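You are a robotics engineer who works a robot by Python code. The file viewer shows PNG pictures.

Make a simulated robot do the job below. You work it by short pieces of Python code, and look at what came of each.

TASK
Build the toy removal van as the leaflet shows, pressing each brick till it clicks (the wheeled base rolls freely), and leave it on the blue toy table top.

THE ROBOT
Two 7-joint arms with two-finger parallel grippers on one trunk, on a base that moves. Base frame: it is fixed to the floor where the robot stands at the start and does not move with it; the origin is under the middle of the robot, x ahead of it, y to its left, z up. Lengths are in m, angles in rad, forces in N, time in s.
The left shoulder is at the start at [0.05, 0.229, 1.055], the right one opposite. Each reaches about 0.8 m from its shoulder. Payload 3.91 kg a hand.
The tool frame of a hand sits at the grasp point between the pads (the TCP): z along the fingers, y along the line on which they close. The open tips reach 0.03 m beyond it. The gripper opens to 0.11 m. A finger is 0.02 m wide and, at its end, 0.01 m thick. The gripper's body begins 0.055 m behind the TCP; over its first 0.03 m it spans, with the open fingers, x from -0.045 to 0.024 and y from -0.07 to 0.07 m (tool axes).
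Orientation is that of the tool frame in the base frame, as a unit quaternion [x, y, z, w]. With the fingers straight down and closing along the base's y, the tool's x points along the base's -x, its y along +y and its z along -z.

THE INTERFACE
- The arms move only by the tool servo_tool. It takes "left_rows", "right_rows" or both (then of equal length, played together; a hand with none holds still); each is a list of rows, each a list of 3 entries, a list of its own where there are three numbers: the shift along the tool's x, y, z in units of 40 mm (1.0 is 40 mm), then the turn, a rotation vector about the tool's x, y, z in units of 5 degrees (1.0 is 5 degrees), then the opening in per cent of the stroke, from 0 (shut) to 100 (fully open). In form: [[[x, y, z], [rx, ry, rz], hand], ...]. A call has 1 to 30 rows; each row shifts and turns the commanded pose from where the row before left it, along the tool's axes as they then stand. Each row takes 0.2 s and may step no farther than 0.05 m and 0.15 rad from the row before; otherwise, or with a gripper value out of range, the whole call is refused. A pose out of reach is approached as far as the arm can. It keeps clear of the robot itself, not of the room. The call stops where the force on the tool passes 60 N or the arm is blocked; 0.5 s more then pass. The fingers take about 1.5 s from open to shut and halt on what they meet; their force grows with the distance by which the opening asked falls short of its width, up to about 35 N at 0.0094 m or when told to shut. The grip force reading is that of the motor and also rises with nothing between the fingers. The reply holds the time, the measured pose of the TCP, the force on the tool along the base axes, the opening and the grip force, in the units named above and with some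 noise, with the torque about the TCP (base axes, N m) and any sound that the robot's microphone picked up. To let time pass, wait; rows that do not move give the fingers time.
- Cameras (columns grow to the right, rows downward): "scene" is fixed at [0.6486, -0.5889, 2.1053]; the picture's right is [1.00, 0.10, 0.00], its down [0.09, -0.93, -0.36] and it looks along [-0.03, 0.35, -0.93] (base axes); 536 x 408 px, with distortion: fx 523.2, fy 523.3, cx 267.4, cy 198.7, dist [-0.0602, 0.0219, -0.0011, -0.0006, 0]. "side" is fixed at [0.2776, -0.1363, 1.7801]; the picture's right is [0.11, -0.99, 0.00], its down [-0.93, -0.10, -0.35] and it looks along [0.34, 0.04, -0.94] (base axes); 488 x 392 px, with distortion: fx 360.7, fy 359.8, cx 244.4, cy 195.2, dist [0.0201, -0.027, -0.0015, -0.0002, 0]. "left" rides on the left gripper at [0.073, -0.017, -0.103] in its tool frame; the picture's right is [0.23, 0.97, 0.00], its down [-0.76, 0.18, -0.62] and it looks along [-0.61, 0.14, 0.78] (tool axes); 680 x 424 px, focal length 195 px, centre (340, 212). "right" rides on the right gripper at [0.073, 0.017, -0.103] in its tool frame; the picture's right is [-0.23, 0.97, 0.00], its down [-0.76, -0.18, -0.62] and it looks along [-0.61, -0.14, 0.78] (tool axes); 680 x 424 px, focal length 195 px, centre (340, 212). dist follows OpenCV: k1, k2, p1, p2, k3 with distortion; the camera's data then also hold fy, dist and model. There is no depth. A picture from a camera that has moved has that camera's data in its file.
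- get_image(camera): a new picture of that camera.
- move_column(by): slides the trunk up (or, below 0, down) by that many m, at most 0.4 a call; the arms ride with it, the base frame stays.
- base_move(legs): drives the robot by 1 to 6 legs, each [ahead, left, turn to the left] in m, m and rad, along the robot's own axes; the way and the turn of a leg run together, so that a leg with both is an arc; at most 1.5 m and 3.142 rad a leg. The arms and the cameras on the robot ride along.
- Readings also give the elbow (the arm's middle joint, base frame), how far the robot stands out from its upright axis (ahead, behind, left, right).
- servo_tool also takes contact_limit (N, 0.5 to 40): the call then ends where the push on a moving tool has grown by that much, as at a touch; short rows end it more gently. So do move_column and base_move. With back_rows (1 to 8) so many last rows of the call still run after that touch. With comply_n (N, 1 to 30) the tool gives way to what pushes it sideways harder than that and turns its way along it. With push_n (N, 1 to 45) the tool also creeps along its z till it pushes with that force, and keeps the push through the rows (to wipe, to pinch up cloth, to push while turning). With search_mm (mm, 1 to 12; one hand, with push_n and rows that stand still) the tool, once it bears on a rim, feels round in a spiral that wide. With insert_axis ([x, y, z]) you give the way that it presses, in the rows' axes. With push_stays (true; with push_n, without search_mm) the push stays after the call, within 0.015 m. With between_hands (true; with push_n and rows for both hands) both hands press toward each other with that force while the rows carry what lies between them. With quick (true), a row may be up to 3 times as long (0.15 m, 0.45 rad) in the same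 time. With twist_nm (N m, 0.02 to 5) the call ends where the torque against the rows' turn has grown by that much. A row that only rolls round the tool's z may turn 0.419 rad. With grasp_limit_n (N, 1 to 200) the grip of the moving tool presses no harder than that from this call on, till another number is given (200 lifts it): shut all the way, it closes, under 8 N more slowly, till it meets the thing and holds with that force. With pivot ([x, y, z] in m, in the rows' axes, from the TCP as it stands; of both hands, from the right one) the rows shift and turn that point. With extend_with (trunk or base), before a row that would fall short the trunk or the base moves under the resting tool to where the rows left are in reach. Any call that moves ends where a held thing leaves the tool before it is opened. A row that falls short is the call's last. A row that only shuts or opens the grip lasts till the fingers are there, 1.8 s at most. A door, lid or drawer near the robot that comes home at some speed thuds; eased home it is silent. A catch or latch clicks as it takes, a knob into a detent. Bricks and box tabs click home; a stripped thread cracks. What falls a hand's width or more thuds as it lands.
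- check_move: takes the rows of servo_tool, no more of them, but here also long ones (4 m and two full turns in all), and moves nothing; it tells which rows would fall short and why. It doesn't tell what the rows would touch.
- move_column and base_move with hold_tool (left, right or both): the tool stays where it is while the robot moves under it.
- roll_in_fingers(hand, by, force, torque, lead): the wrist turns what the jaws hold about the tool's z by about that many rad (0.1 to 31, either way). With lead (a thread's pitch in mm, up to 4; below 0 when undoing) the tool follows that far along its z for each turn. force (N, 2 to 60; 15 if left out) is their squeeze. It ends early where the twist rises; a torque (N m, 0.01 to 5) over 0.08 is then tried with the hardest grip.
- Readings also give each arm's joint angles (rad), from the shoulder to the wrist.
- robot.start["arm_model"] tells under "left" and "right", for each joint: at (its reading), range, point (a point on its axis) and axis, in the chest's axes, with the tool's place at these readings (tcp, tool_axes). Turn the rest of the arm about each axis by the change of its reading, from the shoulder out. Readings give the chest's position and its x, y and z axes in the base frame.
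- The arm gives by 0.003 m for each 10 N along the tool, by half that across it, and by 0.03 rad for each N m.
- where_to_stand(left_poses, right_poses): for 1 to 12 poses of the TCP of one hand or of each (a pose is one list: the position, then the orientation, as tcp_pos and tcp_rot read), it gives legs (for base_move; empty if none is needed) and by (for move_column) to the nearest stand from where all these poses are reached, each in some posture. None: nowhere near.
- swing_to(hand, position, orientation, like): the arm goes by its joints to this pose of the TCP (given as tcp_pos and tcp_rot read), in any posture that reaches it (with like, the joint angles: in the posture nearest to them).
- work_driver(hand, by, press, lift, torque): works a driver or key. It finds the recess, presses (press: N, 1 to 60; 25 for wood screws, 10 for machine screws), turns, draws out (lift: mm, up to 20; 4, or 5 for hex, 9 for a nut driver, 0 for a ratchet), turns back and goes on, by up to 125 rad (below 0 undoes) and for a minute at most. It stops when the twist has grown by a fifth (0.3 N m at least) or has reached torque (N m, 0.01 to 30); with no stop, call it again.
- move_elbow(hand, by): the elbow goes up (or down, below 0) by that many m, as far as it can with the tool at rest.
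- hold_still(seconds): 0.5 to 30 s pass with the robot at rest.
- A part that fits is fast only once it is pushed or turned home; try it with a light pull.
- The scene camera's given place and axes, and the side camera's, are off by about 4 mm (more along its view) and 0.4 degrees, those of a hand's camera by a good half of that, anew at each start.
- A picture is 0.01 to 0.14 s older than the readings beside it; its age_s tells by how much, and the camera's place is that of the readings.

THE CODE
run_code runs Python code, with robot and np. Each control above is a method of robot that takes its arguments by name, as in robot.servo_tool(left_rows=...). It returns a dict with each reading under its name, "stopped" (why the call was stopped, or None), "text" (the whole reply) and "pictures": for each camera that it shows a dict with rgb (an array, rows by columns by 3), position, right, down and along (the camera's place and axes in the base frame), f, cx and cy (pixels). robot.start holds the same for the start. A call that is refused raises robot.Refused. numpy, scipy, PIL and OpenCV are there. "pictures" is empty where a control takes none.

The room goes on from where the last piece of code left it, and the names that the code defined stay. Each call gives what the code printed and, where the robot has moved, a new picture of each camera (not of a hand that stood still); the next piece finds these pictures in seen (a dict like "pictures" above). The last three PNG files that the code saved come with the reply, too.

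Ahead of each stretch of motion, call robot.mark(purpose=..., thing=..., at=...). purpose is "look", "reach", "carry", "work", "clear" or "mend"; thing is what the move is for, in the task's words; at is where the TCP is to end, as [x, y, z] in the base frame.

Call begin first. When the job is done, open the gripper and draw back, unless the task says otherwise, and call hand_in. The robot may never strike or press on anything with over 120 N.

Request:
begin()

```text
The code runs in /workdir/runs/start0.
time: 0.0
left_tcp_pos: [0.5334, 0.1601, 0.9937]
left_tcp_rot: [0.001, 1.0, 0.0, 0.001]
left_wrist_force: [0.2, -0.1, 0.1]
left_torque: [0.0, 0.0, -0.01]
left_width: 0.11
left_grip_force: 0.1
left_joint angles: [1.716, 0.508, -1.381, 1.333, -1.506, 1.852, -2.295]
left_elbow: [0.3243, 0.3621, 1.101]
right_tcp_pos: [0.377, -0.1776, 1.0702]
right_tcp_rot: [0.0, 1.0, 0.0, 0.0]
right_wrist_force: [-0.4, 0.0, -0.3]
right_torque: [0.03, 0.0, -0.01]
right_width: 0.11
right_grip_force: 0.1
right_joint angles: [1.841, 0.754, -1.208, 1.892, -1.176, 2.011, -1.878]
right_elbow: [0.2785, -0.427, 1.1252]
trunk travel left (down, up): [-0.275, 0.228]
robot x, y, heading: [-0.0012, -0.0015, -0.001]
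stands out: [0.581, 0.295, 0.431, 0.495]
chest position: [-0.0007, -0.0005, 1.0558]
chest axes: [[1.0, 0.0, 0.0], [0.0, 1.0, 0.0], [0.0, 0.0, 1.0]]
at 0 s; pictures: scene, right, left, side
```

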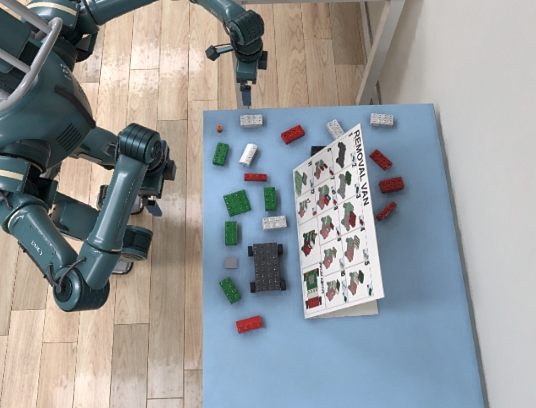

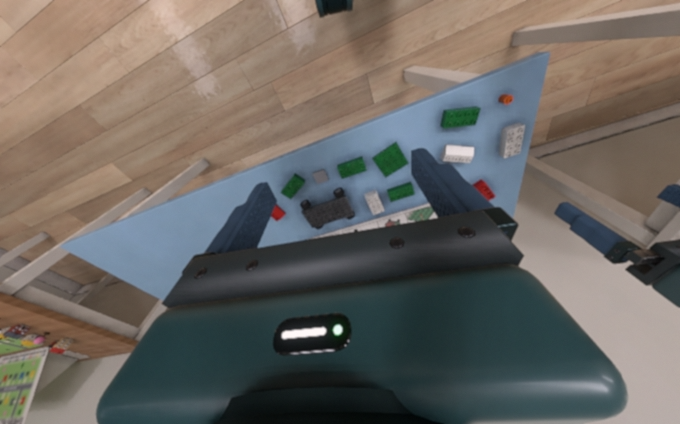

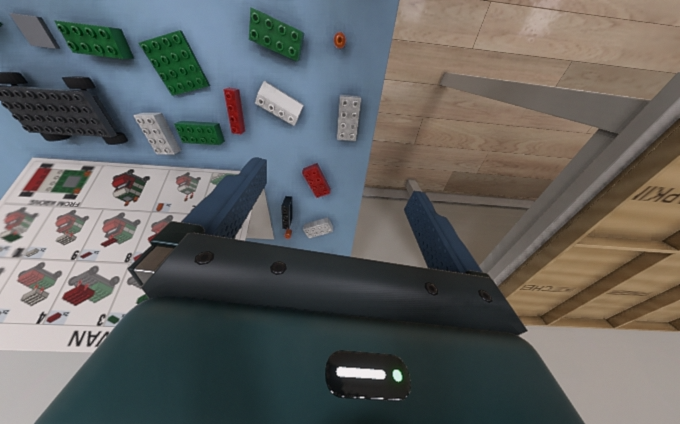

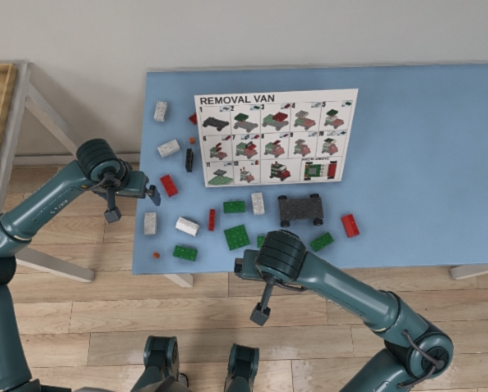

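```python
from PIL import Image
import cv2, os
print(os.getcwd())
print(robot.start.keys())
for k,v in robot.start['pictures'].items():
    print(k, {a:(b if a!='rgb' else b.shape) for a,b in v.items()})
print(robot.start['arm_model'])
def save(name, arr, box=None, s=1, rot=0):
    im=Image.fromarray(arr)
    if box: im=im.crop(box)
    im=im.resize((int(im.width*s),int(im.height*s)),Image.LANCZOS)
    if rot: im=im.rotate(rot,expand=True,resample=Image.BICUBIC)
    im.save(name)
P=robot.start['pictures']
save('a.png',P['side']['rgb'],(180,80,370,200),7)
save('b.png',P['scene']['rgb'],(190,100,430,350),5,90)
save('c.png',P['left']['rgb'],(0,0,400,370),3.5,180)
```

```text
/workdir/runs/start0
dict_keys(['stopped', 'text', 'time', 'left_tcp_pos', 'left_tcp_rot', 'left_wrist_force', 'left_torque', 'left_width', 'left_grip_force', 'left_joint angles', 'left_elbow', 'right_tcp_pos', 'right_tcp_rot', 'right_wrist_force', 'right_torque', 'right_width', 'right_grip_force', 'right_joint angles', 'right_elbow', 'trunk travel left (down, up)', 'robot x, y, heading', 'stands out', 'chest position', 'chest axes', 'pictures', 'arm_model'])
scene {'position': array([ 0.6486, -0.5889,  2.1053]), 'right': array([0.9954, 0.0955, 0.    ]), 'down': array([ 0.0892, -0.93  , -0.3565]), 'along': array([-0.034 ,  0.3548, -0.9343]), 'f': 523.2, 'cx': 267.4, 'cy': 198.7, 'fy': 523.3, 'dist': array([-0.0602,  0.0219, -0.0011, -0.0006,  0.    ]), 'model': 'radial', 'age_s': 0.077, 'rgb': (408, 536, 3)}
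right {'position': array([ 0.305 , -0.1604,  1.1732]), 'right': array([ 2.277e-01,  9.737e-01, -3.000e-04]), 'down': array([ 0.7614, -0.1779,  0.6234]), 'along': array([ 0.607 , -0.1422, -0.7819]), 'f': 194.7, 'cx': 340.0, 'cy': 212.0, 'age_s': 0.045, 'rgb': (424, 680, 3)}
left {'position': array([0.459 , 0.142 , 1.0974]), 'right': array([-0.2279,  0.9737, -0.0013]), 'down': array([0.7614, 0.1791, 0.6231]), 'along': array([ 0.607 ,  0.1411, -0.7821]), 'f': 194.7, 'cx': 340.0, 'cy': 212.0, 'age_s': 0.041, 'rgb': (424, 680, 3)}
side {'position': array([ 0.2776, -0.1363,  1.7801]), 'right': array([ 0.1113, -0.9938,  0.    ]), 'down': array([-0.9326, -0.1045, -0.3454]), 'along': array([ 0.3432,  0.0384, -0.9385]), 'f': 360.7, 'cx': 244.4, 'cy': 195.2, 'fy': 359.8, 'dist': array([ 0.0201, -0.027 , -0.0015, -0.0002,  0.    ]), 'model': 'radial', 'age_s': 0.081, 'rgb': (392, 488, 3)}
{'left': {'at': [1.71531, 0.50772, -1.3809, 1.33326, -1.50587, 1.85232, -2.29458], 'range': [[-1.15192, 2.96706], [-0.40143, 2.56563], [-2.56563, 2.56563], [0.03491, 2.51327], [-2.86234, 2.86234], [-2.00713, 2.00713], [-3.00197, 3.00197]], 'point': [[0.05, 0.1646, 0.0], [0.05, 0.229, 0.0], [0.1304, 0.2742, 0.0117], [0.327, 0.3626, 0.0441], [0.4028, 0.307, 0.072], [0.5326, 0.1602, 0.1287], [0.5326, 0.1602, 0.0737]], 'axis': [[0.0, -1.0, 0.0], [-0.144, 0.0, 0.9896], [-0.8647, -0.4862, -0.1258], [0.2322, -0.1649, -0.9586], [-0.6363, 0.7197, -0.2779], [0.7492, 0.6624, -0.0001], [0.0, 0.0001, 1.0]], 'slides': [False, False, False, False, False, False, False], 'tcp': [0.5326, 0.1601, -0.0613], 'tool_axes': [[-1.0, -0.0001, 0.0], [-0.0001, 1.0, -0.0001], [0.0, -0.0001, -1.0]]}, 'right': {'at': [1.84185, 0.75363, -1.20812, 1.89176, -1.17705, 2.00992, -1.8771], 'range': [[-1.15192, 2.96706], [-0.40143, 2.56563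], [-2.56563, 2.56563], [0.03491, 2.51327], [-2.86234, 2.86234], [-2.00713, 2.00713], [-3.00197, 3.00197]], 'point': [[0.05, -0.1646, 0.0], [0.05, -0.229, 0.0], [0.1153, -0.2926, 0.0182], [0.2782, -0.4275, 0.0708], [0.3211, -0.3534, 0.1186], [0.3768, -0.1773, 0.2053], [0.3768, -0.1773, 0.1503]], 'axis': [[0.0, -1.0, 0.0], [0.2677, 0.0, -0.9635], [0.7026, -0.6843, 0.1952], [-0.4842, -0.2587, 0.8358], [0.2732, 0.8628, 0.4253], [-0.9534, 0.3018, 0.0001], [-0.0001, 0.0002, -1.0]], 'slides': [False, False, False, False, False, False, False], 'tcp': [0.3768, -0.1773, 0.0153], 'tool_axes': [[-1.0, 0.0002, 0.0001], [0.0002, 1.0, 0.0002], [-0.0001, 0.0002, -1.0]]}}
at 0 s; pictures: a.png, b.png, c.png
```

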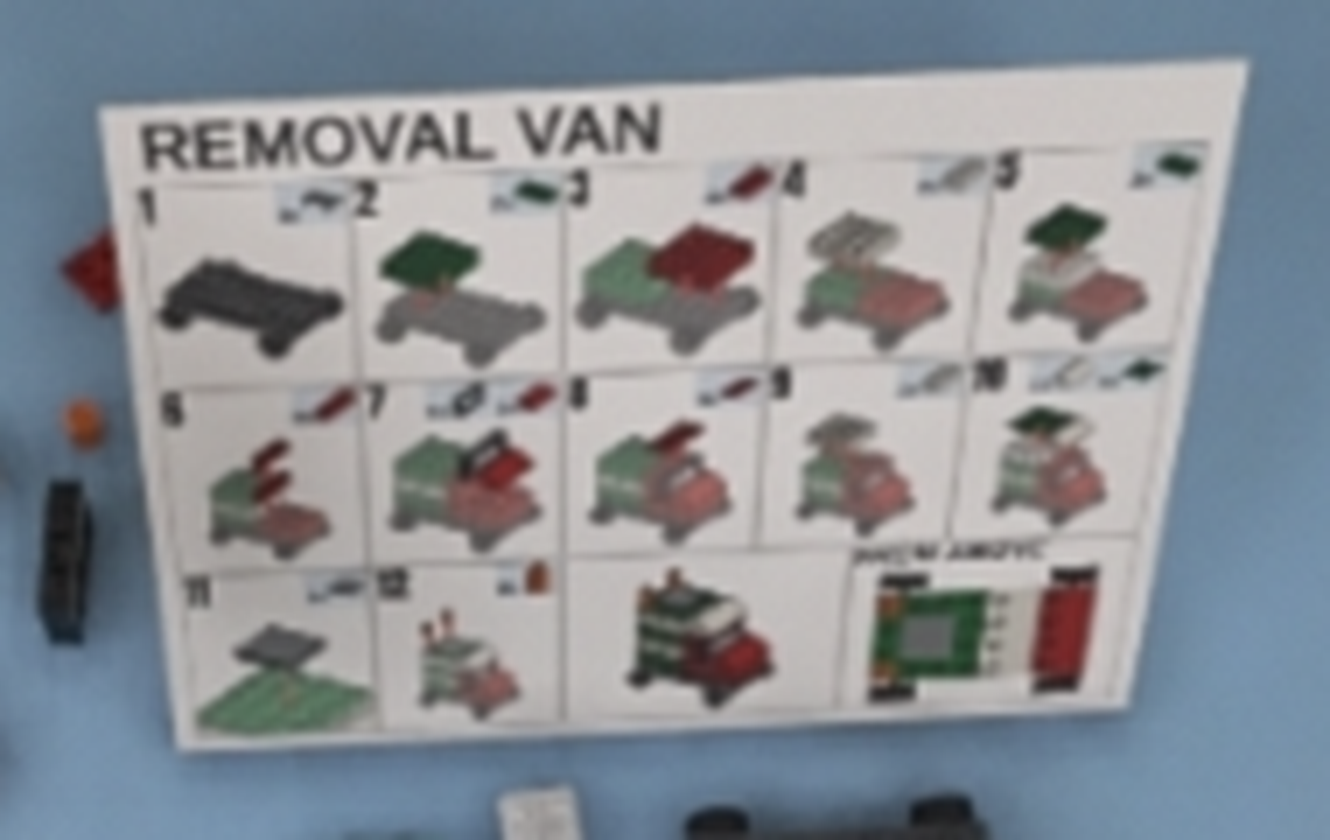

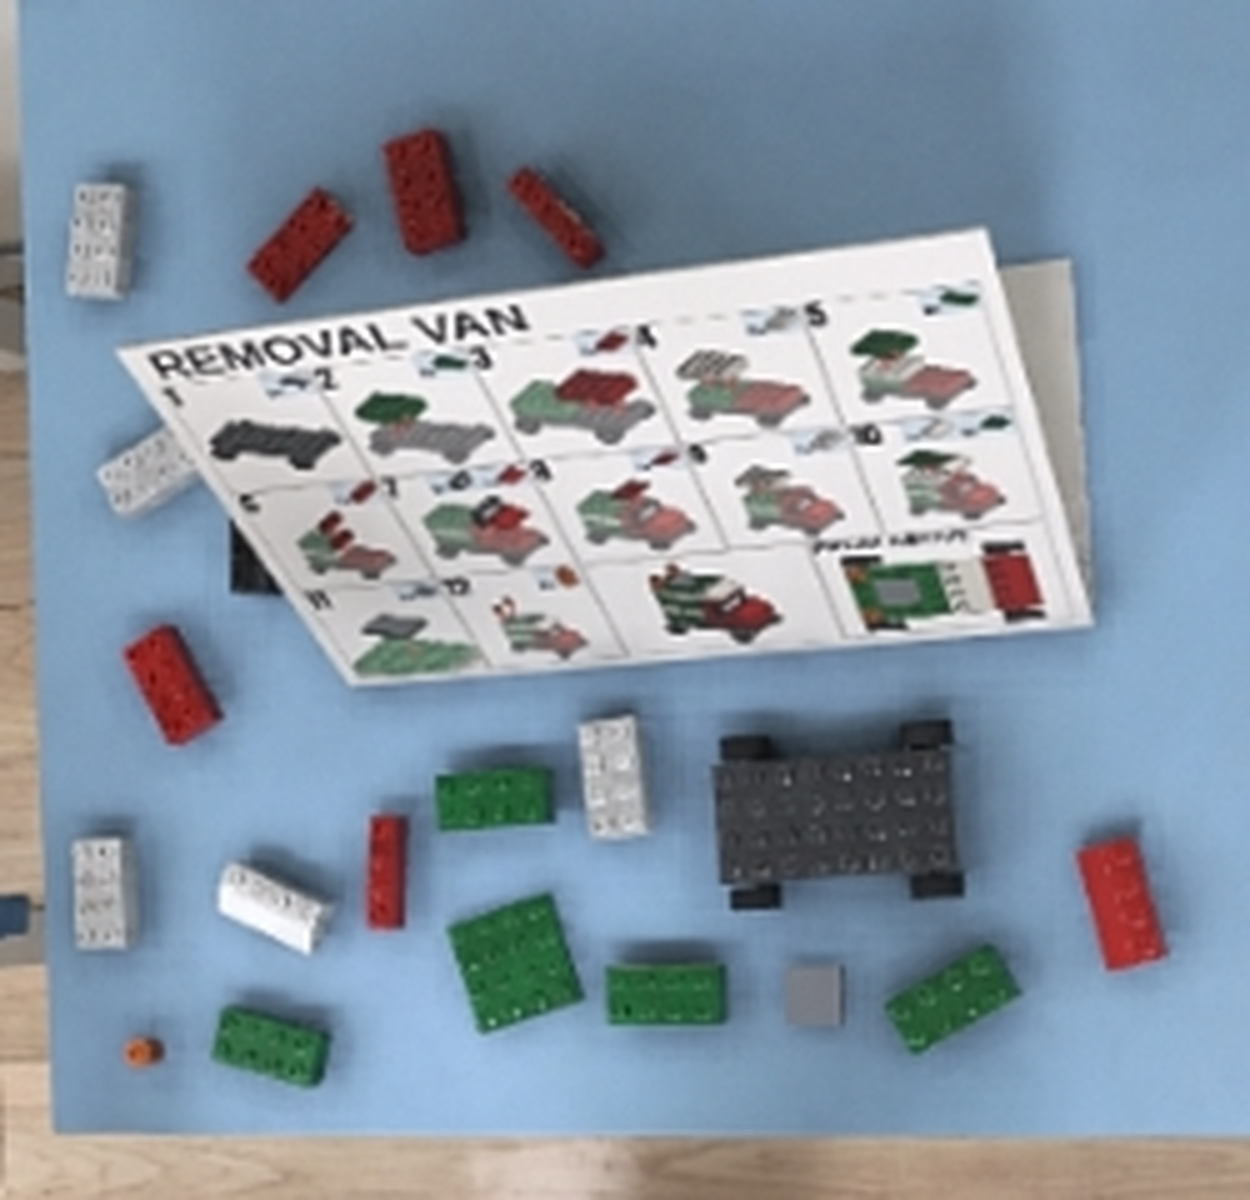

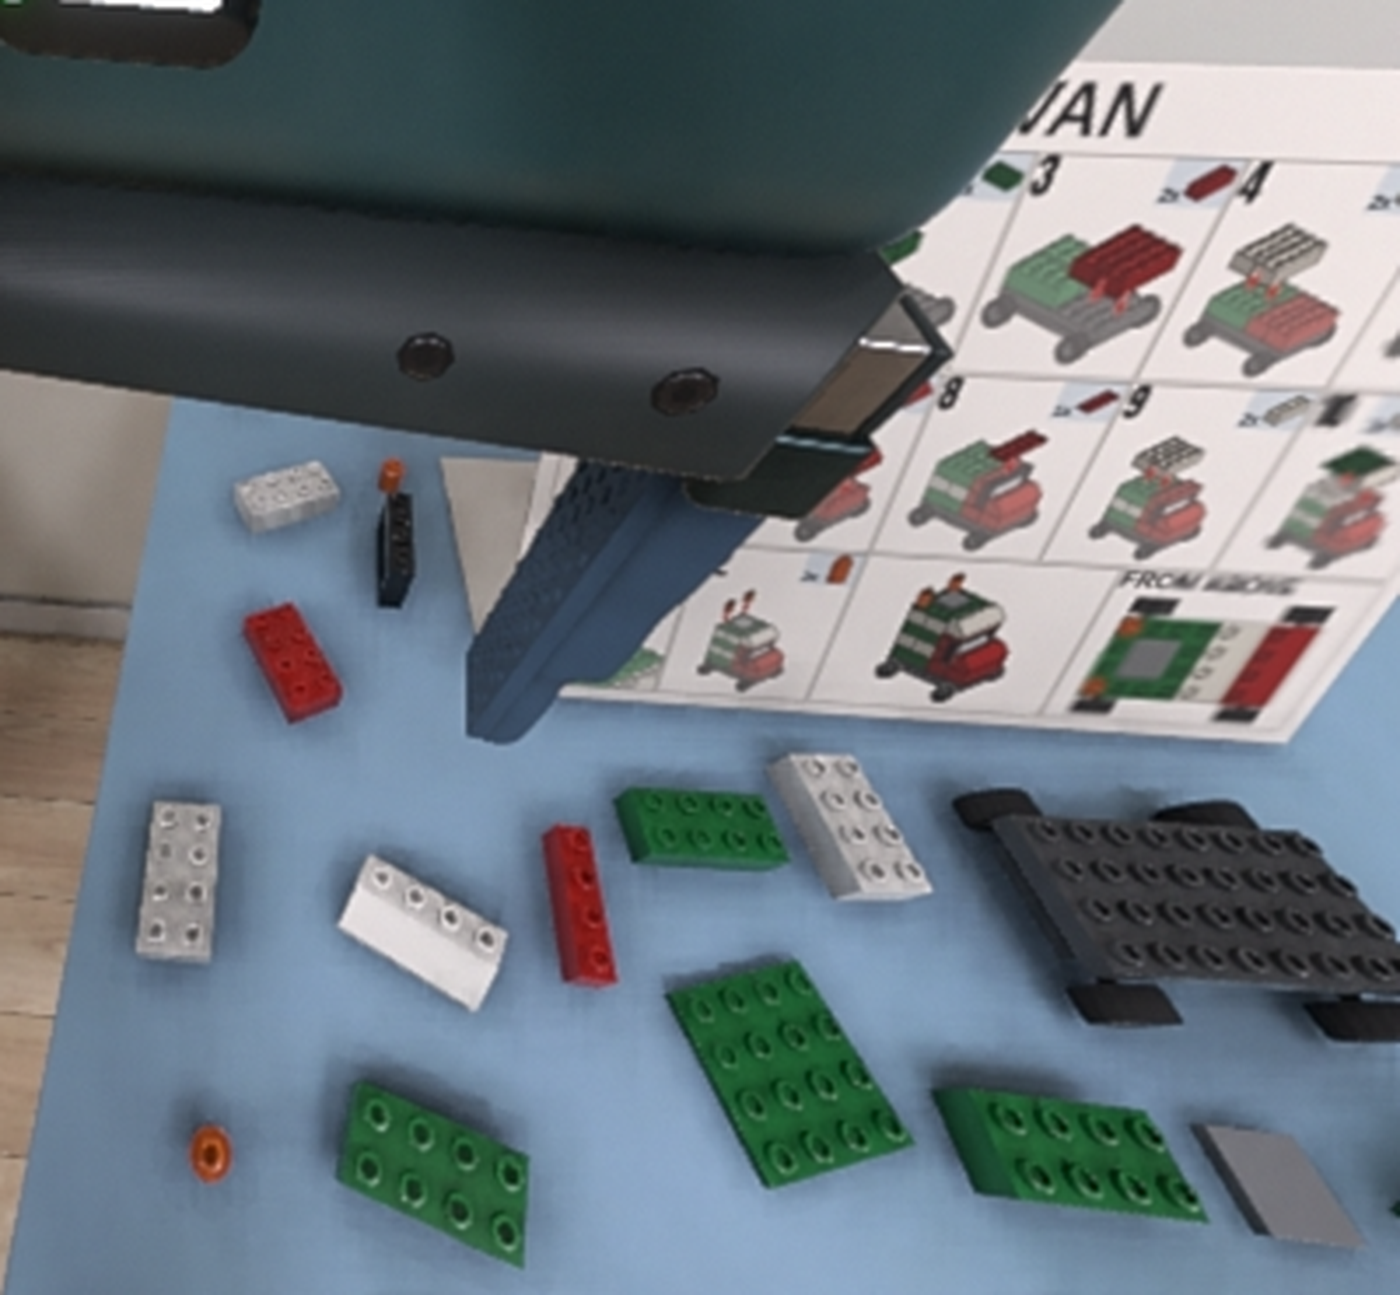

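```python
from scipy.spatial.transform import Rotation as Rot
from scipy.optimize import least_squares
def camK(c):
    return np.array([[c['f'],0,c['cx']],[0,c.get('fy',c['f']),c['cy']],[0,0,1.]]), np.array(c.get('dist',np.zeros(5)),float)
def camR(c):
    M=np.array([c['right'],c['down'],c['along']],float)
    u,s,vt=np.linalg.svd(M); return u@vt
def proj(c,X):
    X=np.atleast_2d(np.array(X,float)); K,d=camK(c)
    Y=(X-np.array(c['position']))@camR(c).T
    x=Y[:,0]/Y[:,2]; y=Y[:,1]/Y[:,2]; r2=x*x+y*y
    k=1+d[0]*r2+d[1]*r2**2+d[4]*r2**3
    xd=x*k+2*d[2]*x*y+d[3]*(r2+2*x*x); yd=y*k+d[2]*(r2+2*y*y)+2*d[3]*x*y
    return np.c_[K[0,0]*xd+K[0,2],K[1,1]*yd+K[1,2]]
def ray(c,uv):
    K,d=camK(c)
    p=cv2.undistortPoints(np.array(uv,float).reshape(-1,1,2),K,d).reshape(-1,2)
    v=np.c_[p,np.ones(len(p))]@camR(c)
    return v/np.linalg.norm(v,axis=1)[:,None]
def bp(c,uv,z):
    v=ray(c,uv); o=np.array(c['position'])
    return o+v*((z-o[2])/v[:,2])[:,None]
def tri(obs):
    A=np.zeros((3,3)); b=np.zeros(3)
    for c,uv in obs:
        v=ray(c,uv)[0]; M=np.eye(3)-np.outer(v,v); A+=M; b+=M@np.array(c['position'])
    X=np.linalg.solve(A,b)
    return X,[np.round(proj(c,X)[0]-np.array(uv),1) for c,uv in obs]
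def avg(cam,n=8):
    L=[robot.get_image(camera=cam)['pictures'][cam] for i in range(n)]
    c=dict(L[-1]); c['rgb']=np.clip(np.mean([l['rgb'].astype(float) for l in L],0)+.5,0,255).astype(np.uint8)
    for k in ['position','right','down','along']:
        c[k]=np.mean([l[k] for l in L],0)
    c['all']=L
    return c
S0={k:avg(k,10) for k in ['scene','side','left','right']}
for k in S0:
    L=S0[k]['all']; print(k,np.std([l['rgb'].astype(float) for l in L],0).mean(), np.std([l['position'] for l in L],0),np.std([l['along'] for l in L],0))
r=robot.get_image(camera='side'); print(r['text'])
save('a.png',S0['side']['rgb'],(120,60,380,290),5)
save('b.png',S0['scene']['rgb'],(190,90,450,350),5)
save('c.png',S0['left']['rgb'],(0,0,400,300),3.5)
```

```text
scene 0.7973875622009475 [0.00000000e+00 1.11022302e-16 0.00000000e+00] [6.93889390e-18 0.00000000e+00 1.11022302e-16]
side 0.711303357385848 [0.00000000e+00 2.77555756e-17 4.44089210e-16] [0. 0. 0.]
left 5.221098938276891 [5.55111512e-17 2.77555756e-17 2.22044605e-16] [1.11022302e-16 0.00000000e+00 1.11022302e-16]
right 4.08198191708935 [5.55111512e-17 2.77555756e-17 2.22044605e-16] [1.11022302e-16 2.77555756e-17 1.11022302e-16]
taken
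at 0 s; pictures: a.png, b.png, c.png
```

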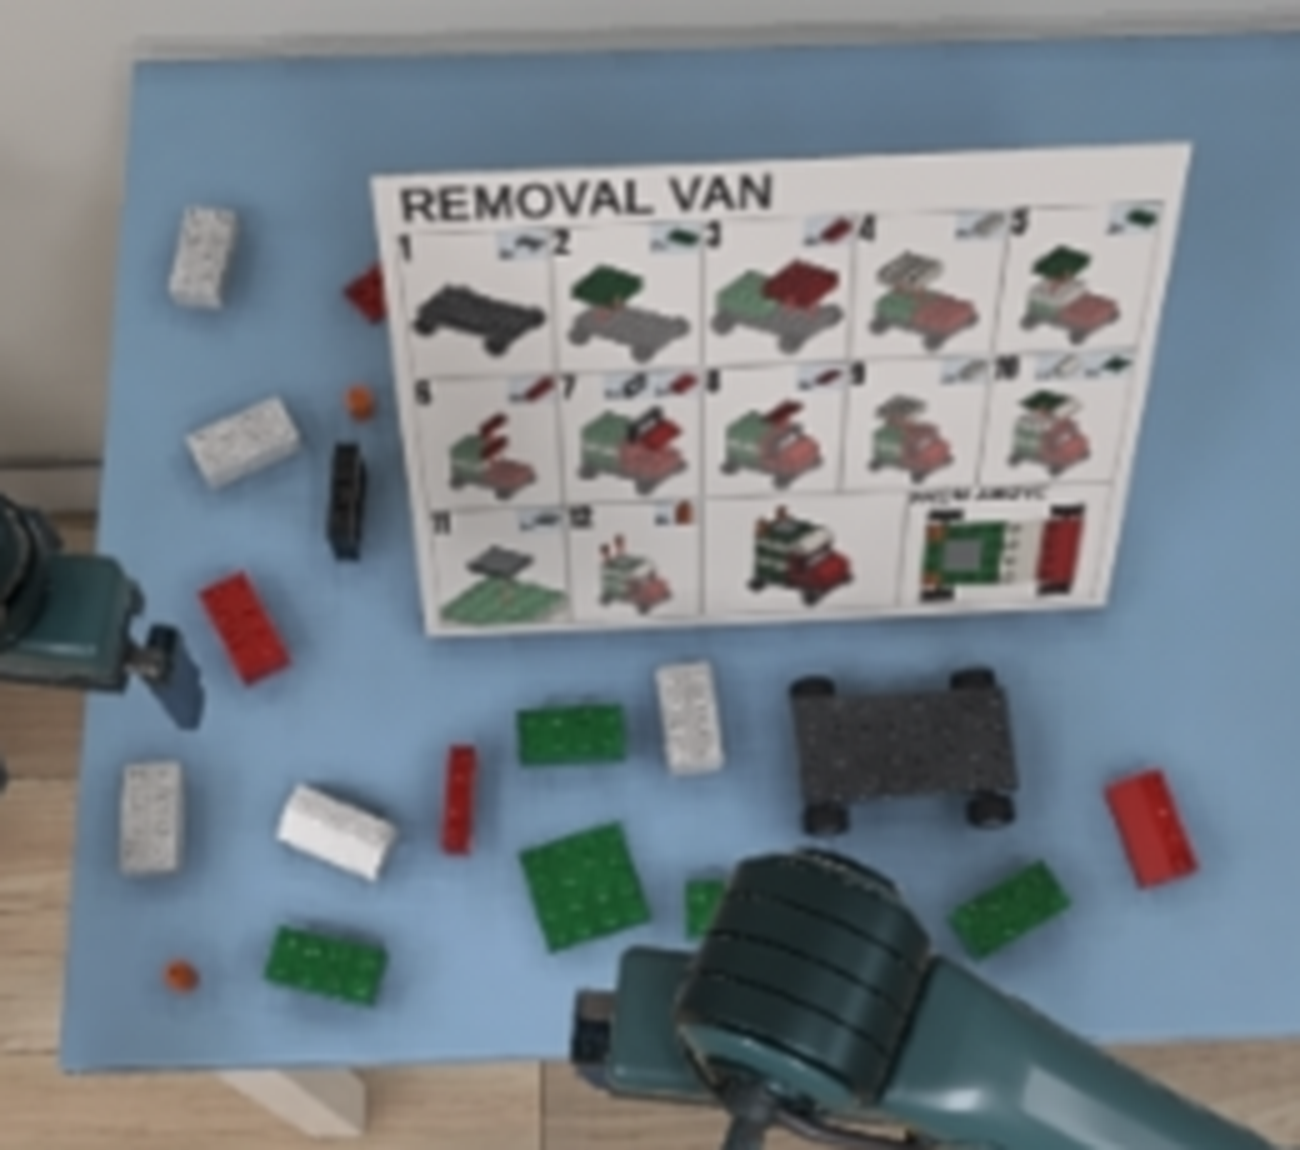

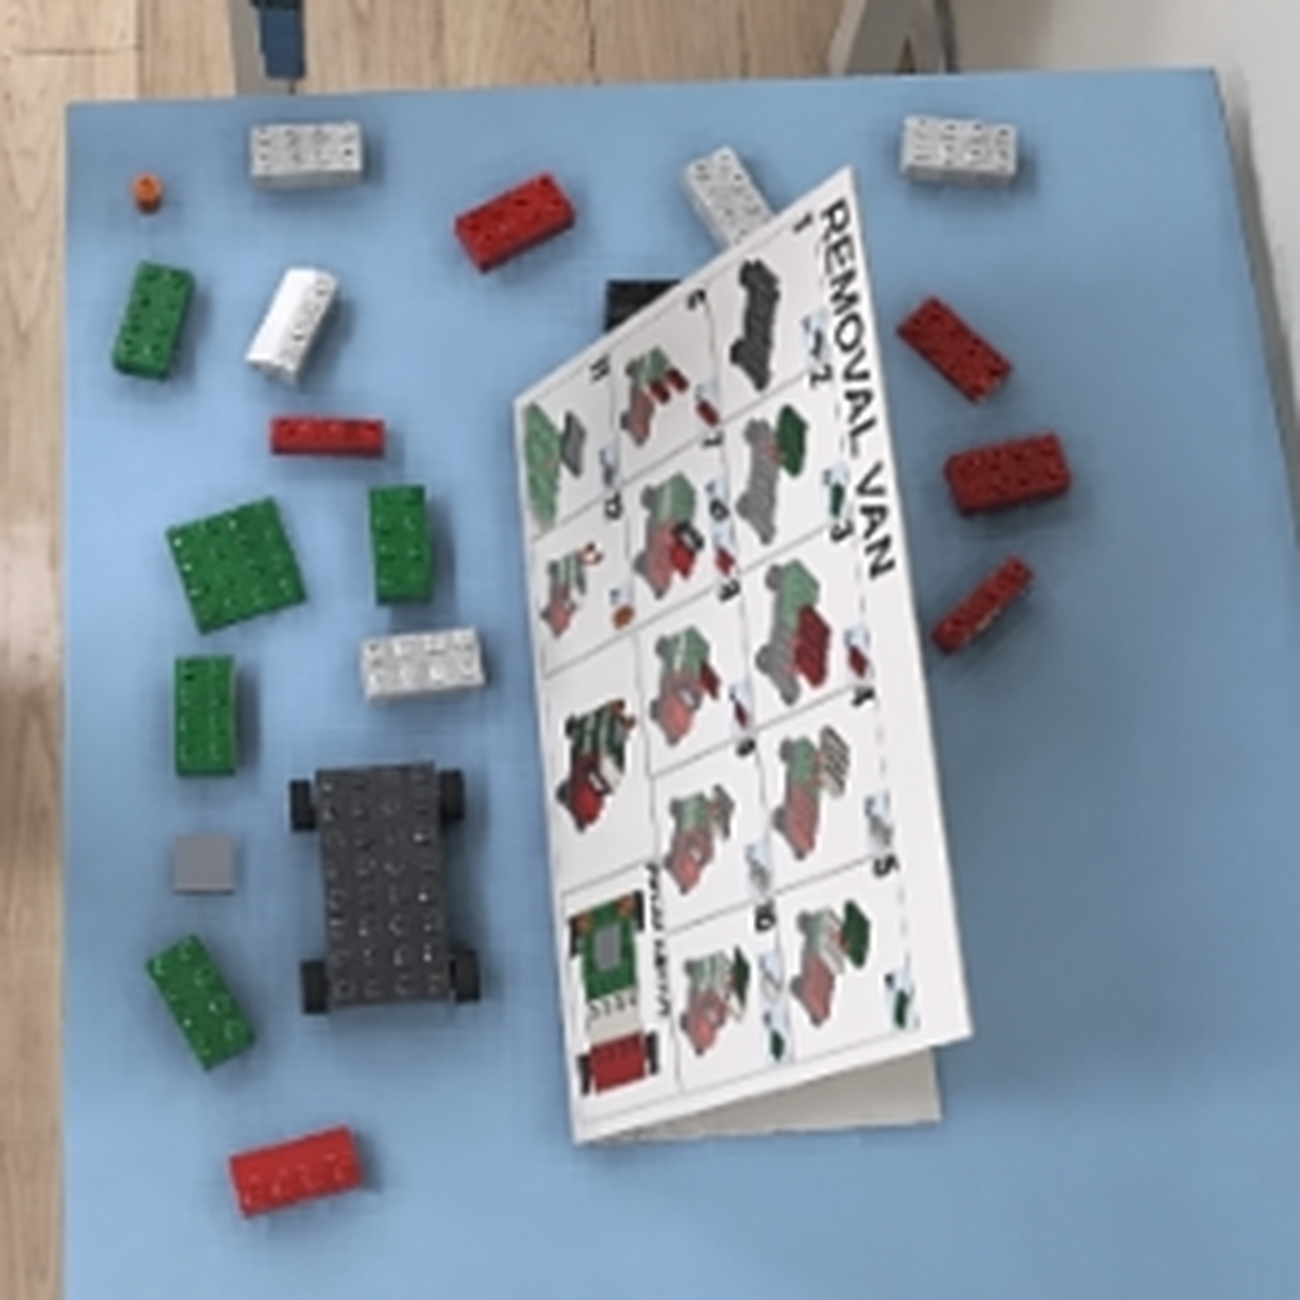

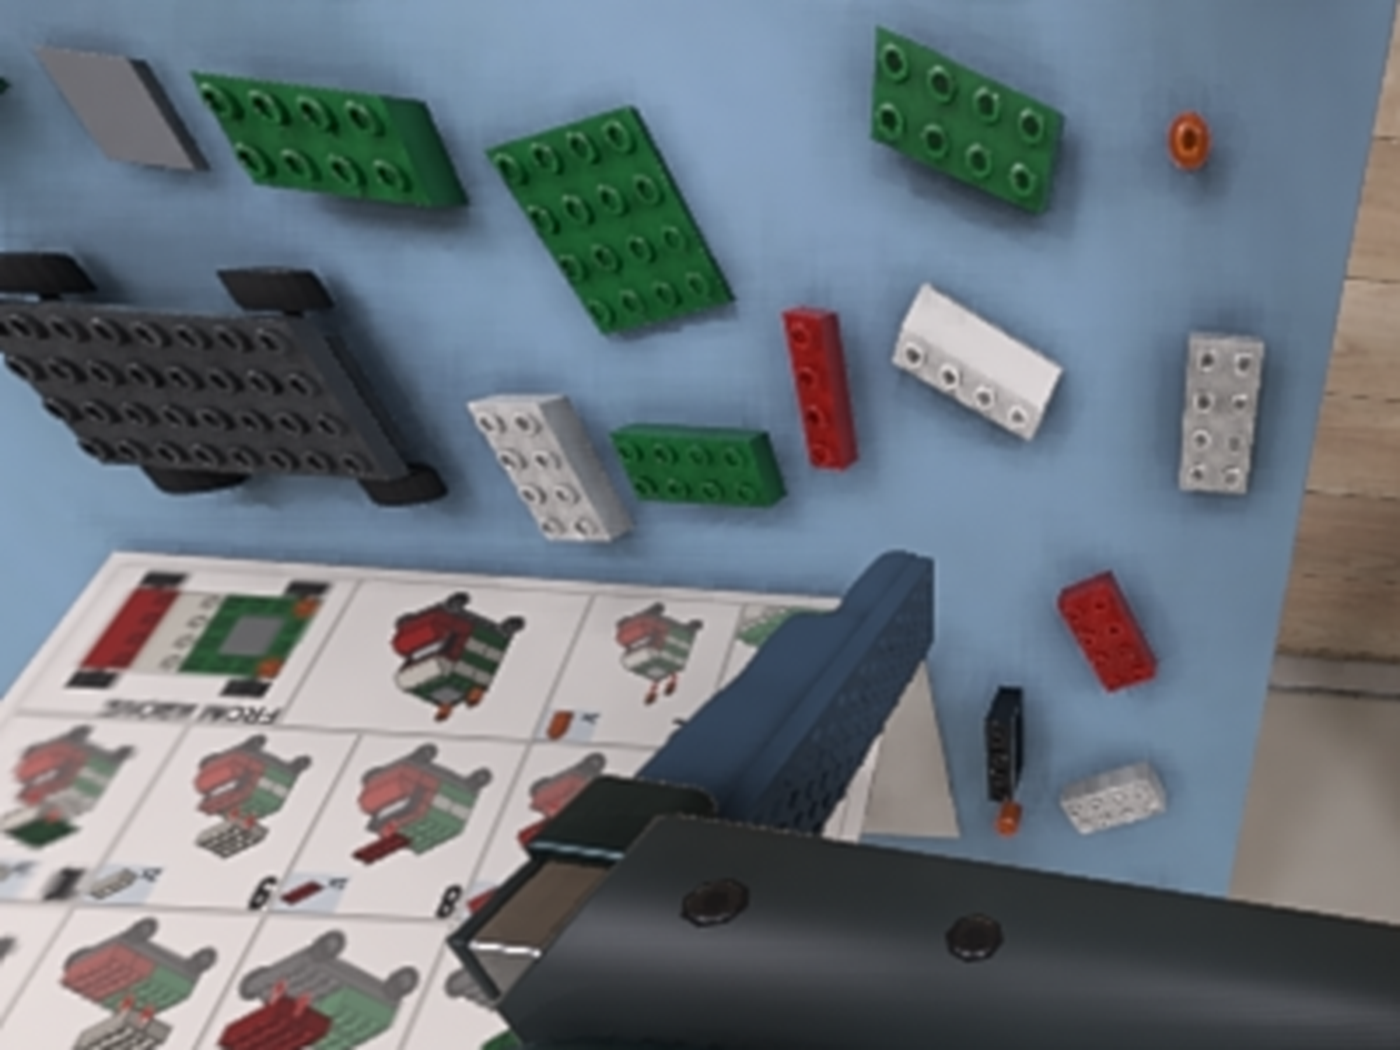

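```python
sd=lambda U,V:(120+U/5-.5,60+V/5-.5)
sc=lambda U,V:(190+U/5-.5,90+V/5-.5)
lf=lambda U,V:(U/3.5,V/3.5)
C=S0
pts={'table near-left':[(C['side'],sd(62,1071)),(C['scene'],sc(68,103))],
'table far-left':[(C['side'],sd(136,62)),(C['scene'],sc(1214,68))],
'leaf TL':[(C['side'],sd(371,177)),(C['scene'],sc(851,164))],
'leaf TR':[(C['side'],sd(1192,142)),(C['scene'],sc(972,1036))],
'leaf BL':[(C['side'],sd(427,636)),(C['scene'],sc(515,402))],
'leaf BR':[(C['side'],sd(1108,604)),(C['scene'],sc(575,1143)),(C['left'],lf(113,550))],
'orange1':[(C['side'],sd(180,975)),(C['scene'],sc(147,186)),(C['left'],lf(1189,140))],
'whiteA':[(C['side'],sd(151,815)),(C['scene'],sc(306,146)),(C['left'],lf(1222,418))],
'greenA':[(C['side'],sd(325,965)),(C['scene'],sc(152,313)),(C['left'],lf(960,120))],
'plate':[(C['side'],sd(585,886)),(C['scene'],sc(235,563)),(C['left'],lf(606,227))],
'whiteB':[(C['side'],sd(690,715)),(C['scene'],sc(421,657)),(C['left'],lf(537,476))],
'greenB':[(C['side'],sd(571,733)),(C['scene'],sc(399,540)),(C['left'],lf(692,472))],
'redA':[(C['side'],sd(243,627)),(C['scene'],sc(514,215)),(C['left'],lf(1108,640))],
'whiteC':[(C['side'],sd(243,438)),(C['left'],lf(1113,805))],
'whiteD':[(C['side'],sd(203,250)),(C['scene'],sc(960,142))],
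'orange2':[(C['side'],sd(360,398)),(C['left'],lf(1008,826))],
'window':[(C['side'],sd(345,497)),(C['left'],lf(998,757))],
'base':[(C['side'],sd(905,745)),(C['scene'],sc(382,882))],
'redslope':[(C['side'],sd(1152,828)),(C['scene'],sc(297,1170))],
}
for k,o in pts.items():
    X,e=tri(o); print(k,np.round(X,4),e)
```

```text
table near-left [0.3831 0.1928 0.7459] [array([0.7, 0.8]), array([ 0.7, -0.7])]
table far-left [1.0679 0.2886 0.746 ] [array([1.5, 1.4]), array([ 1.1, -1.9])]
leaf TL [0.8121 0.0489 1.0068] [array([1.5, 1.5]), array([ 1.2, -1.9])]
leaf TR [ 0.8781 -0.364   1.0075] [array([1.5, 1.7]), array([ 1.9, -2. ])]
leaf BL [0.665  0.0251 0.7488] [array([1.3, 1.4]), array([ 1.3, -1.5])]
leaf BR [ 0.7314 -0.3871  0.7497] [array([0.6, 1.5]), array([ 2.6, -1.2]), array([-2., -1.])]
orange1 [0.4413 0.1358 0.7571] [array([0.2, 1.1]), array([ 1.4, -0.7]), array([-0.9, -1.4])]
whiteA [0.5313 0.1709 0.7598] [array([-0. ,  1.2]), array([ 1.6, -1.1]), array([-1.6, -1.2])]
greenA [0.4553 0.0534 0.7602] [array([0.5, 1.2]), array([ 1.5, -0.8]), array([-0.7, -1.2])]
plate [ 0.52   -0.0886  0.75  ] [array([0.9, 1.2]), array([ 1.9, -1.1]), array([-0.9, -1.8])]
whiteB [ 0.6275 -0.1384  0.7654] [array([0.7, 0.9]), array([ 1.9, -1.2]), array([-1.2, -1.8])]
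greenB [ 0.61   -0.0694  0.7606] [array([0.8, 0.9]), array([ 2.1, -1.4]), array([-1.3, -2.3])]
redA [0.6557 0.1379 0.7612] [array([0.4, 0.6]), array([ 1.5, -1.6]), array([-1.2, -1.7])]
whiteC [0.7851 0.1636 0.761 ] [array([-0.1, -0.1]), array([-0.2, -0.2])]
whiteD [0.9101 0.2073 0.7682] [array([1.2, 1.1]), array([ 0.9, -1.5])]
orange2 [0.8222 0.0951 0.7605] [array([-0.2, -0.2]), array([-0.2, -0.3])]
window [0.7425 0.0884 0.7804] [array([-0.1, -0.1]), array([-0.1, -0.2])]
base [ 0.6178 -0.2665  0.7763] [array([1.1, 1.4]), array([ 1.5, -1.3])]
redslope [ 0.589  -0.4153  0.7573] [array([1.2, 1.4]), array([ 1.6, -1.2])]
at 0 s; pictures: none, as the robot has not moved
```

```python
def ortho(c,x0,x1,y0,y1,z,res,grid=0.05):
    # picture up = +x, picture left = +y
    xs=np.arange(x1,x0,-res); ys=np.arange(y1,y0,-res)
    X,Y=np.meshgrid(xs,ys,indexing='ij')
    uv=proj(c,np.c_[X.ravel(),Y.ravel(),np.full(X.size,z)]).astype(np.float32)
    im=cv2.remap(c['rgb'],uv[:,0].reshape(X.shape),uv[:,1].reshape(X.shape),cv2.INTER_CUBIC)
    if grid:
        for g in np.arange(np.ceil(x0/grid)*grid,x1,grid):
            r=int(round((x1-g)/res)); cv2.line(im,(0,r),(12,r),(255,255,0),1); cv2.putText(im,'%.2f'%g,(14,r+4),0,0.4,(255,255,0),1)
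            for h in np.arange(np.ceil(y0/grid)*grid,y1,grid):
                cv2.circle(im,(int(round((y1-h)/res)),r),1,(255,255,0),-1)
        for g in np.arange(np.ceil(y0/grid)*grid,y1,grid):
            r=int(round((y1-g)/res)); cv2.line(im,(r,0),(r,12),(255,255,0),1); cv2.putText(im,'%.2f'%g,(r-15,24),0,0.4,(255,255,0),1)
    return im
Image.fromarray(ortho(S0['scene'],0.35,1.15,-0.55,0.35,0.764,0.0007)).save('a.png')
Image.fromarray(ortho(S0['side'],0.35,1.15,-0.55,0.35,0.764,0.0007)).save('b.png')
im=np.hstack([cv2.resize(S0['scene']['rgb'],None,fx=1.5,fy=1.5)[:588],cv2.resize(S0['side']['rgb'],None,fx=1.5,fy=1.5)])
Image.fromarray(im).save('c.png')
print('left furniture foot',bp(S0['side'],[(95,275)],0),'table foot',bp(S0['side'],[(192,287),(452,278)],0))
print('robot wheels',bp(S0['side'],[(160,337),(245,345)],0.15),bp(S0['scene'],[(152,235)],0.15))
```

```text
left furniture foot [[0.43654503 0.61043546 0.        ]] table foot [[ 4.32262847e-01  1.34223752e-01  0.00000000e+00]
 [ 6.14360943e-01 -1.10871851e+00  2.22044605e-16]]
robot wheels [[ 0.20188529  0.21164419  0.15      ]
 [ 0.21046124 -0.14643377  0.15      ]] [[ 0.14300169 -0.04060782  0.15      ]]
at 0 s; pictures: a.png, b.png, c.png
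```

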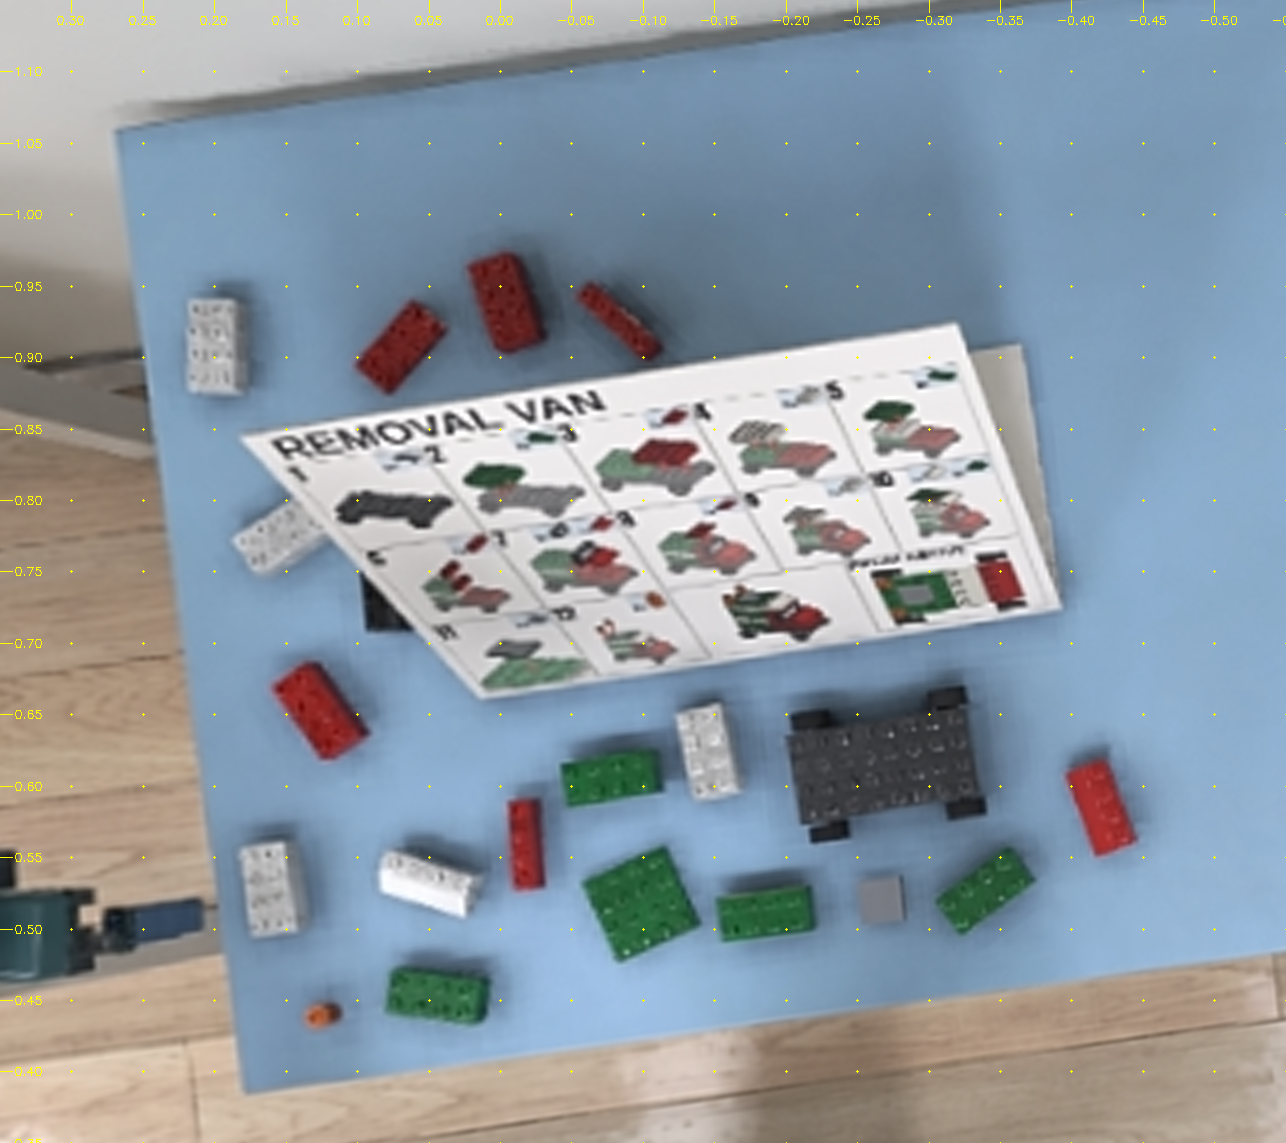

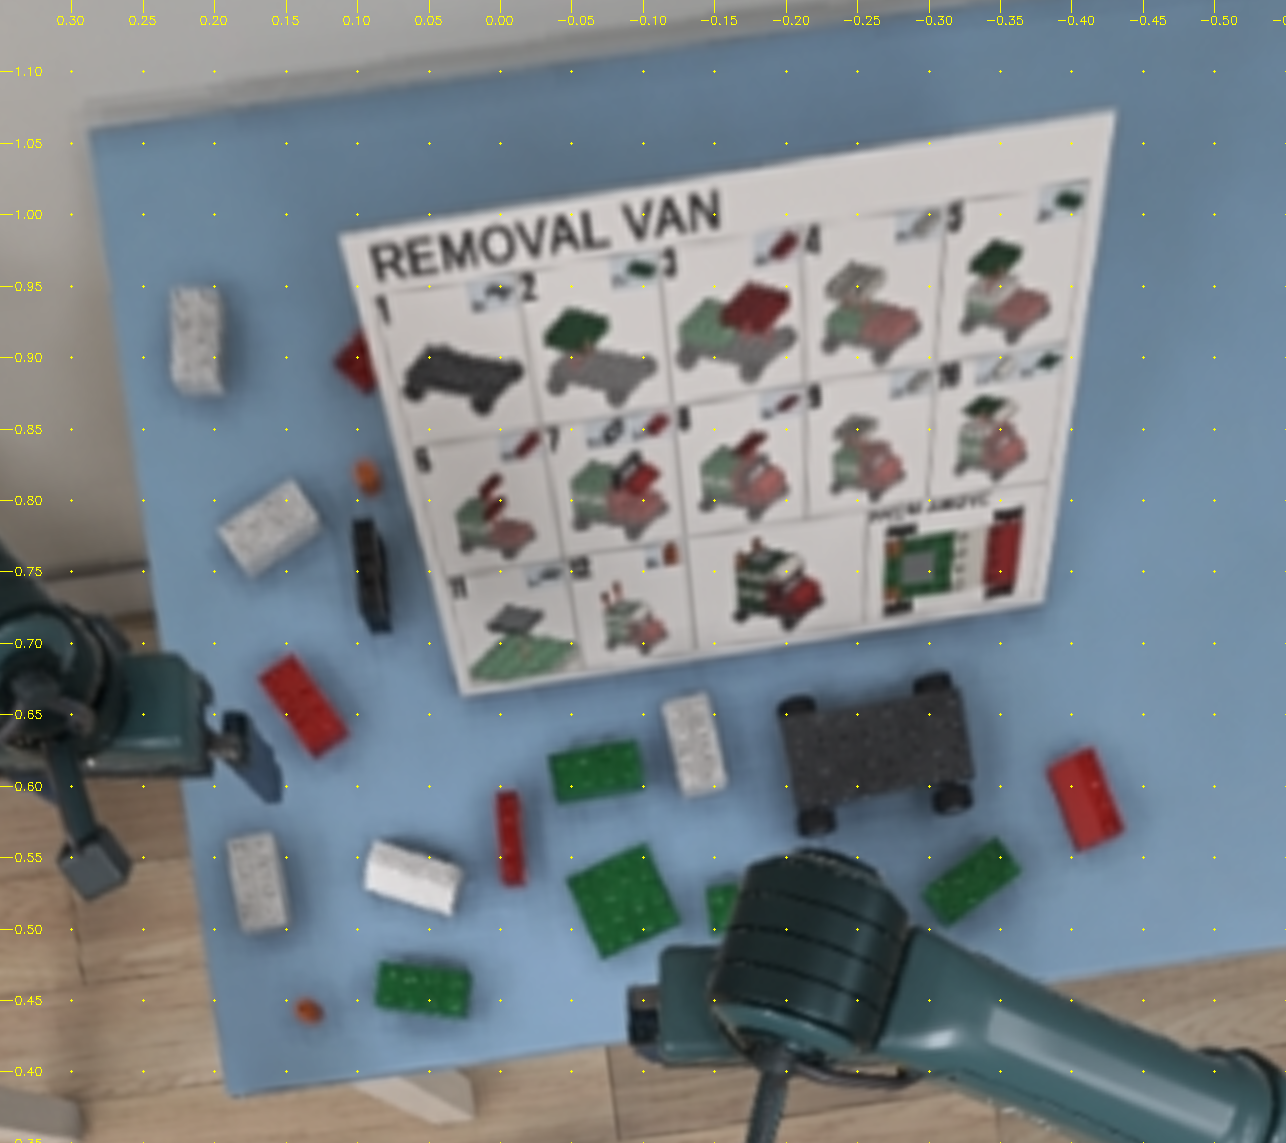

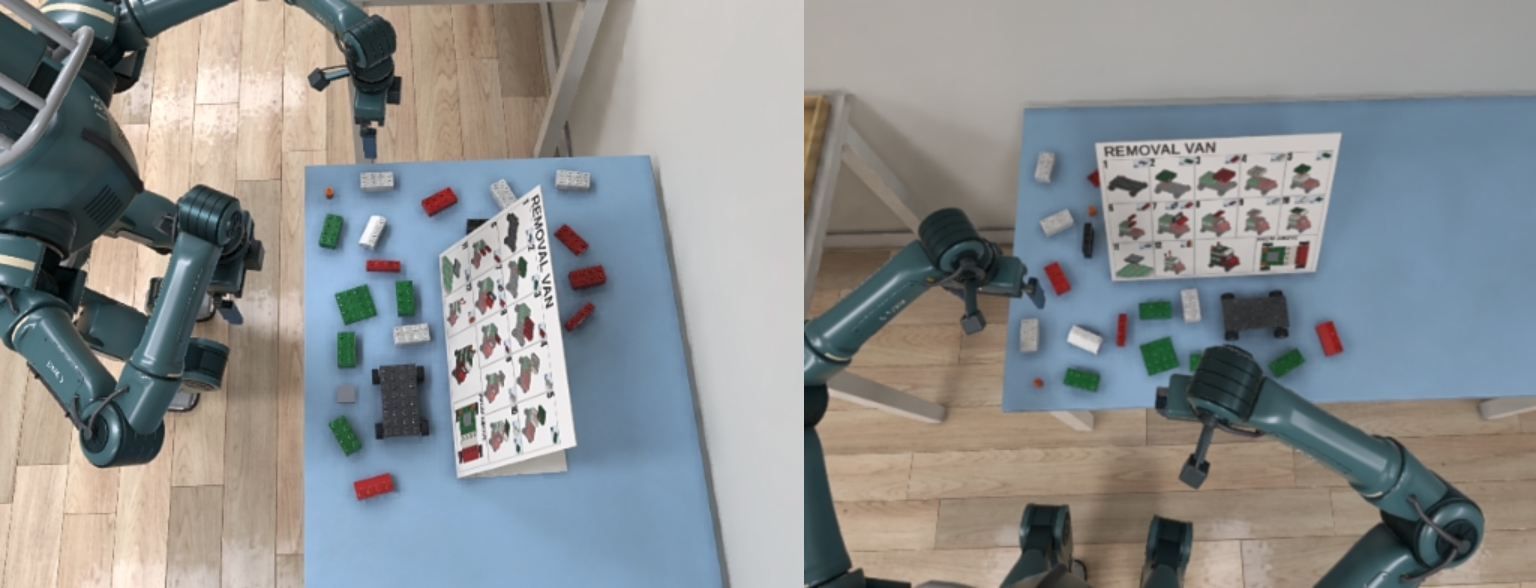

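```python
save('a.png',S0['scene']['rgb'],(0,0,300,330),4)
save('b.png',S0['side']['rgb'],(0,130,488,392),3)
save('c.png',S0['right']['rgb'],(0,0,680,424),2.2)
print(tri([(S0['side'],(245,346)),(S0['scene'],(152,243))]))
def Rtool(yaw,tilt=0,roll=0):
    # yaw about world z (0: closing along y, camera toward the robot); tilt about tool y
    return Rot.from_euler('z',yaw,degrees=True)*Rot.from_quat([0,1,0,0])*Rot.from_euler('yx',[tilt,roll],degrees=True)
def pose(p,R): return list(map(float,p))+list(map(float,R.as_quat()))
for nm,p,R in [('brick vert',[0.94,0,0.782],Rtool(-78)),('1x4 vert',[0.926,-0.08,0.782],Rtool(-45)),('brick tilt',[0.94,0.02,0.775],Rtool(-78,-40)),('brick tilt2',[0.94,0.02,0.775],Rtool(-78,40))]:
    print(nm,np.round(R.as_matrix().T,2).tolist())
    r=robot.where_to_stand(left_poses=[pose(p,R)]); print(r['text'])
```

```text
(array([ 0.21860517, -0.14505085,  0.424032  ]), [array([-0., -0.]), array([-0.,  0.])])
brick vert [[-0.21, 0.98, 0.0], [0.98, 0.21, 0.0], [0.0, 0.0, -1.0]]
legs: [[0.225, -0.15, 0.0], [0.0, 0.0, -1.047]]
by: -0.2
1x4 vert [[-0.71, 0.71, 0.0], [0.71, 0.71, 0.0], [0.0, 0.0, -1.0]]
legs: [[0.225, -0.225, 0.0], [0.0, 0.0, -1.047]]
by: 0.0
brick tilt [[-0.16, 0.75, -0.64], [0.98, 0.21, -0.0], [0.13, -0.63, -0.77]]
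legs: [[0.225, -0.15, 0.0], [0.0, 0.0, -0.524]]
by: -0.1
brick tilt2 [[-0.16, 0.75, 0.64], [0.98, 0.21, 0.0], [-0.13, 0.63, -0.77]]
legs: [[0.225, -0.225, 0.0], [0.0, 0.0, -1.047]]
by: -0.1
at 0 s; pictures: scene, side, a.png, b.png, c.png
```

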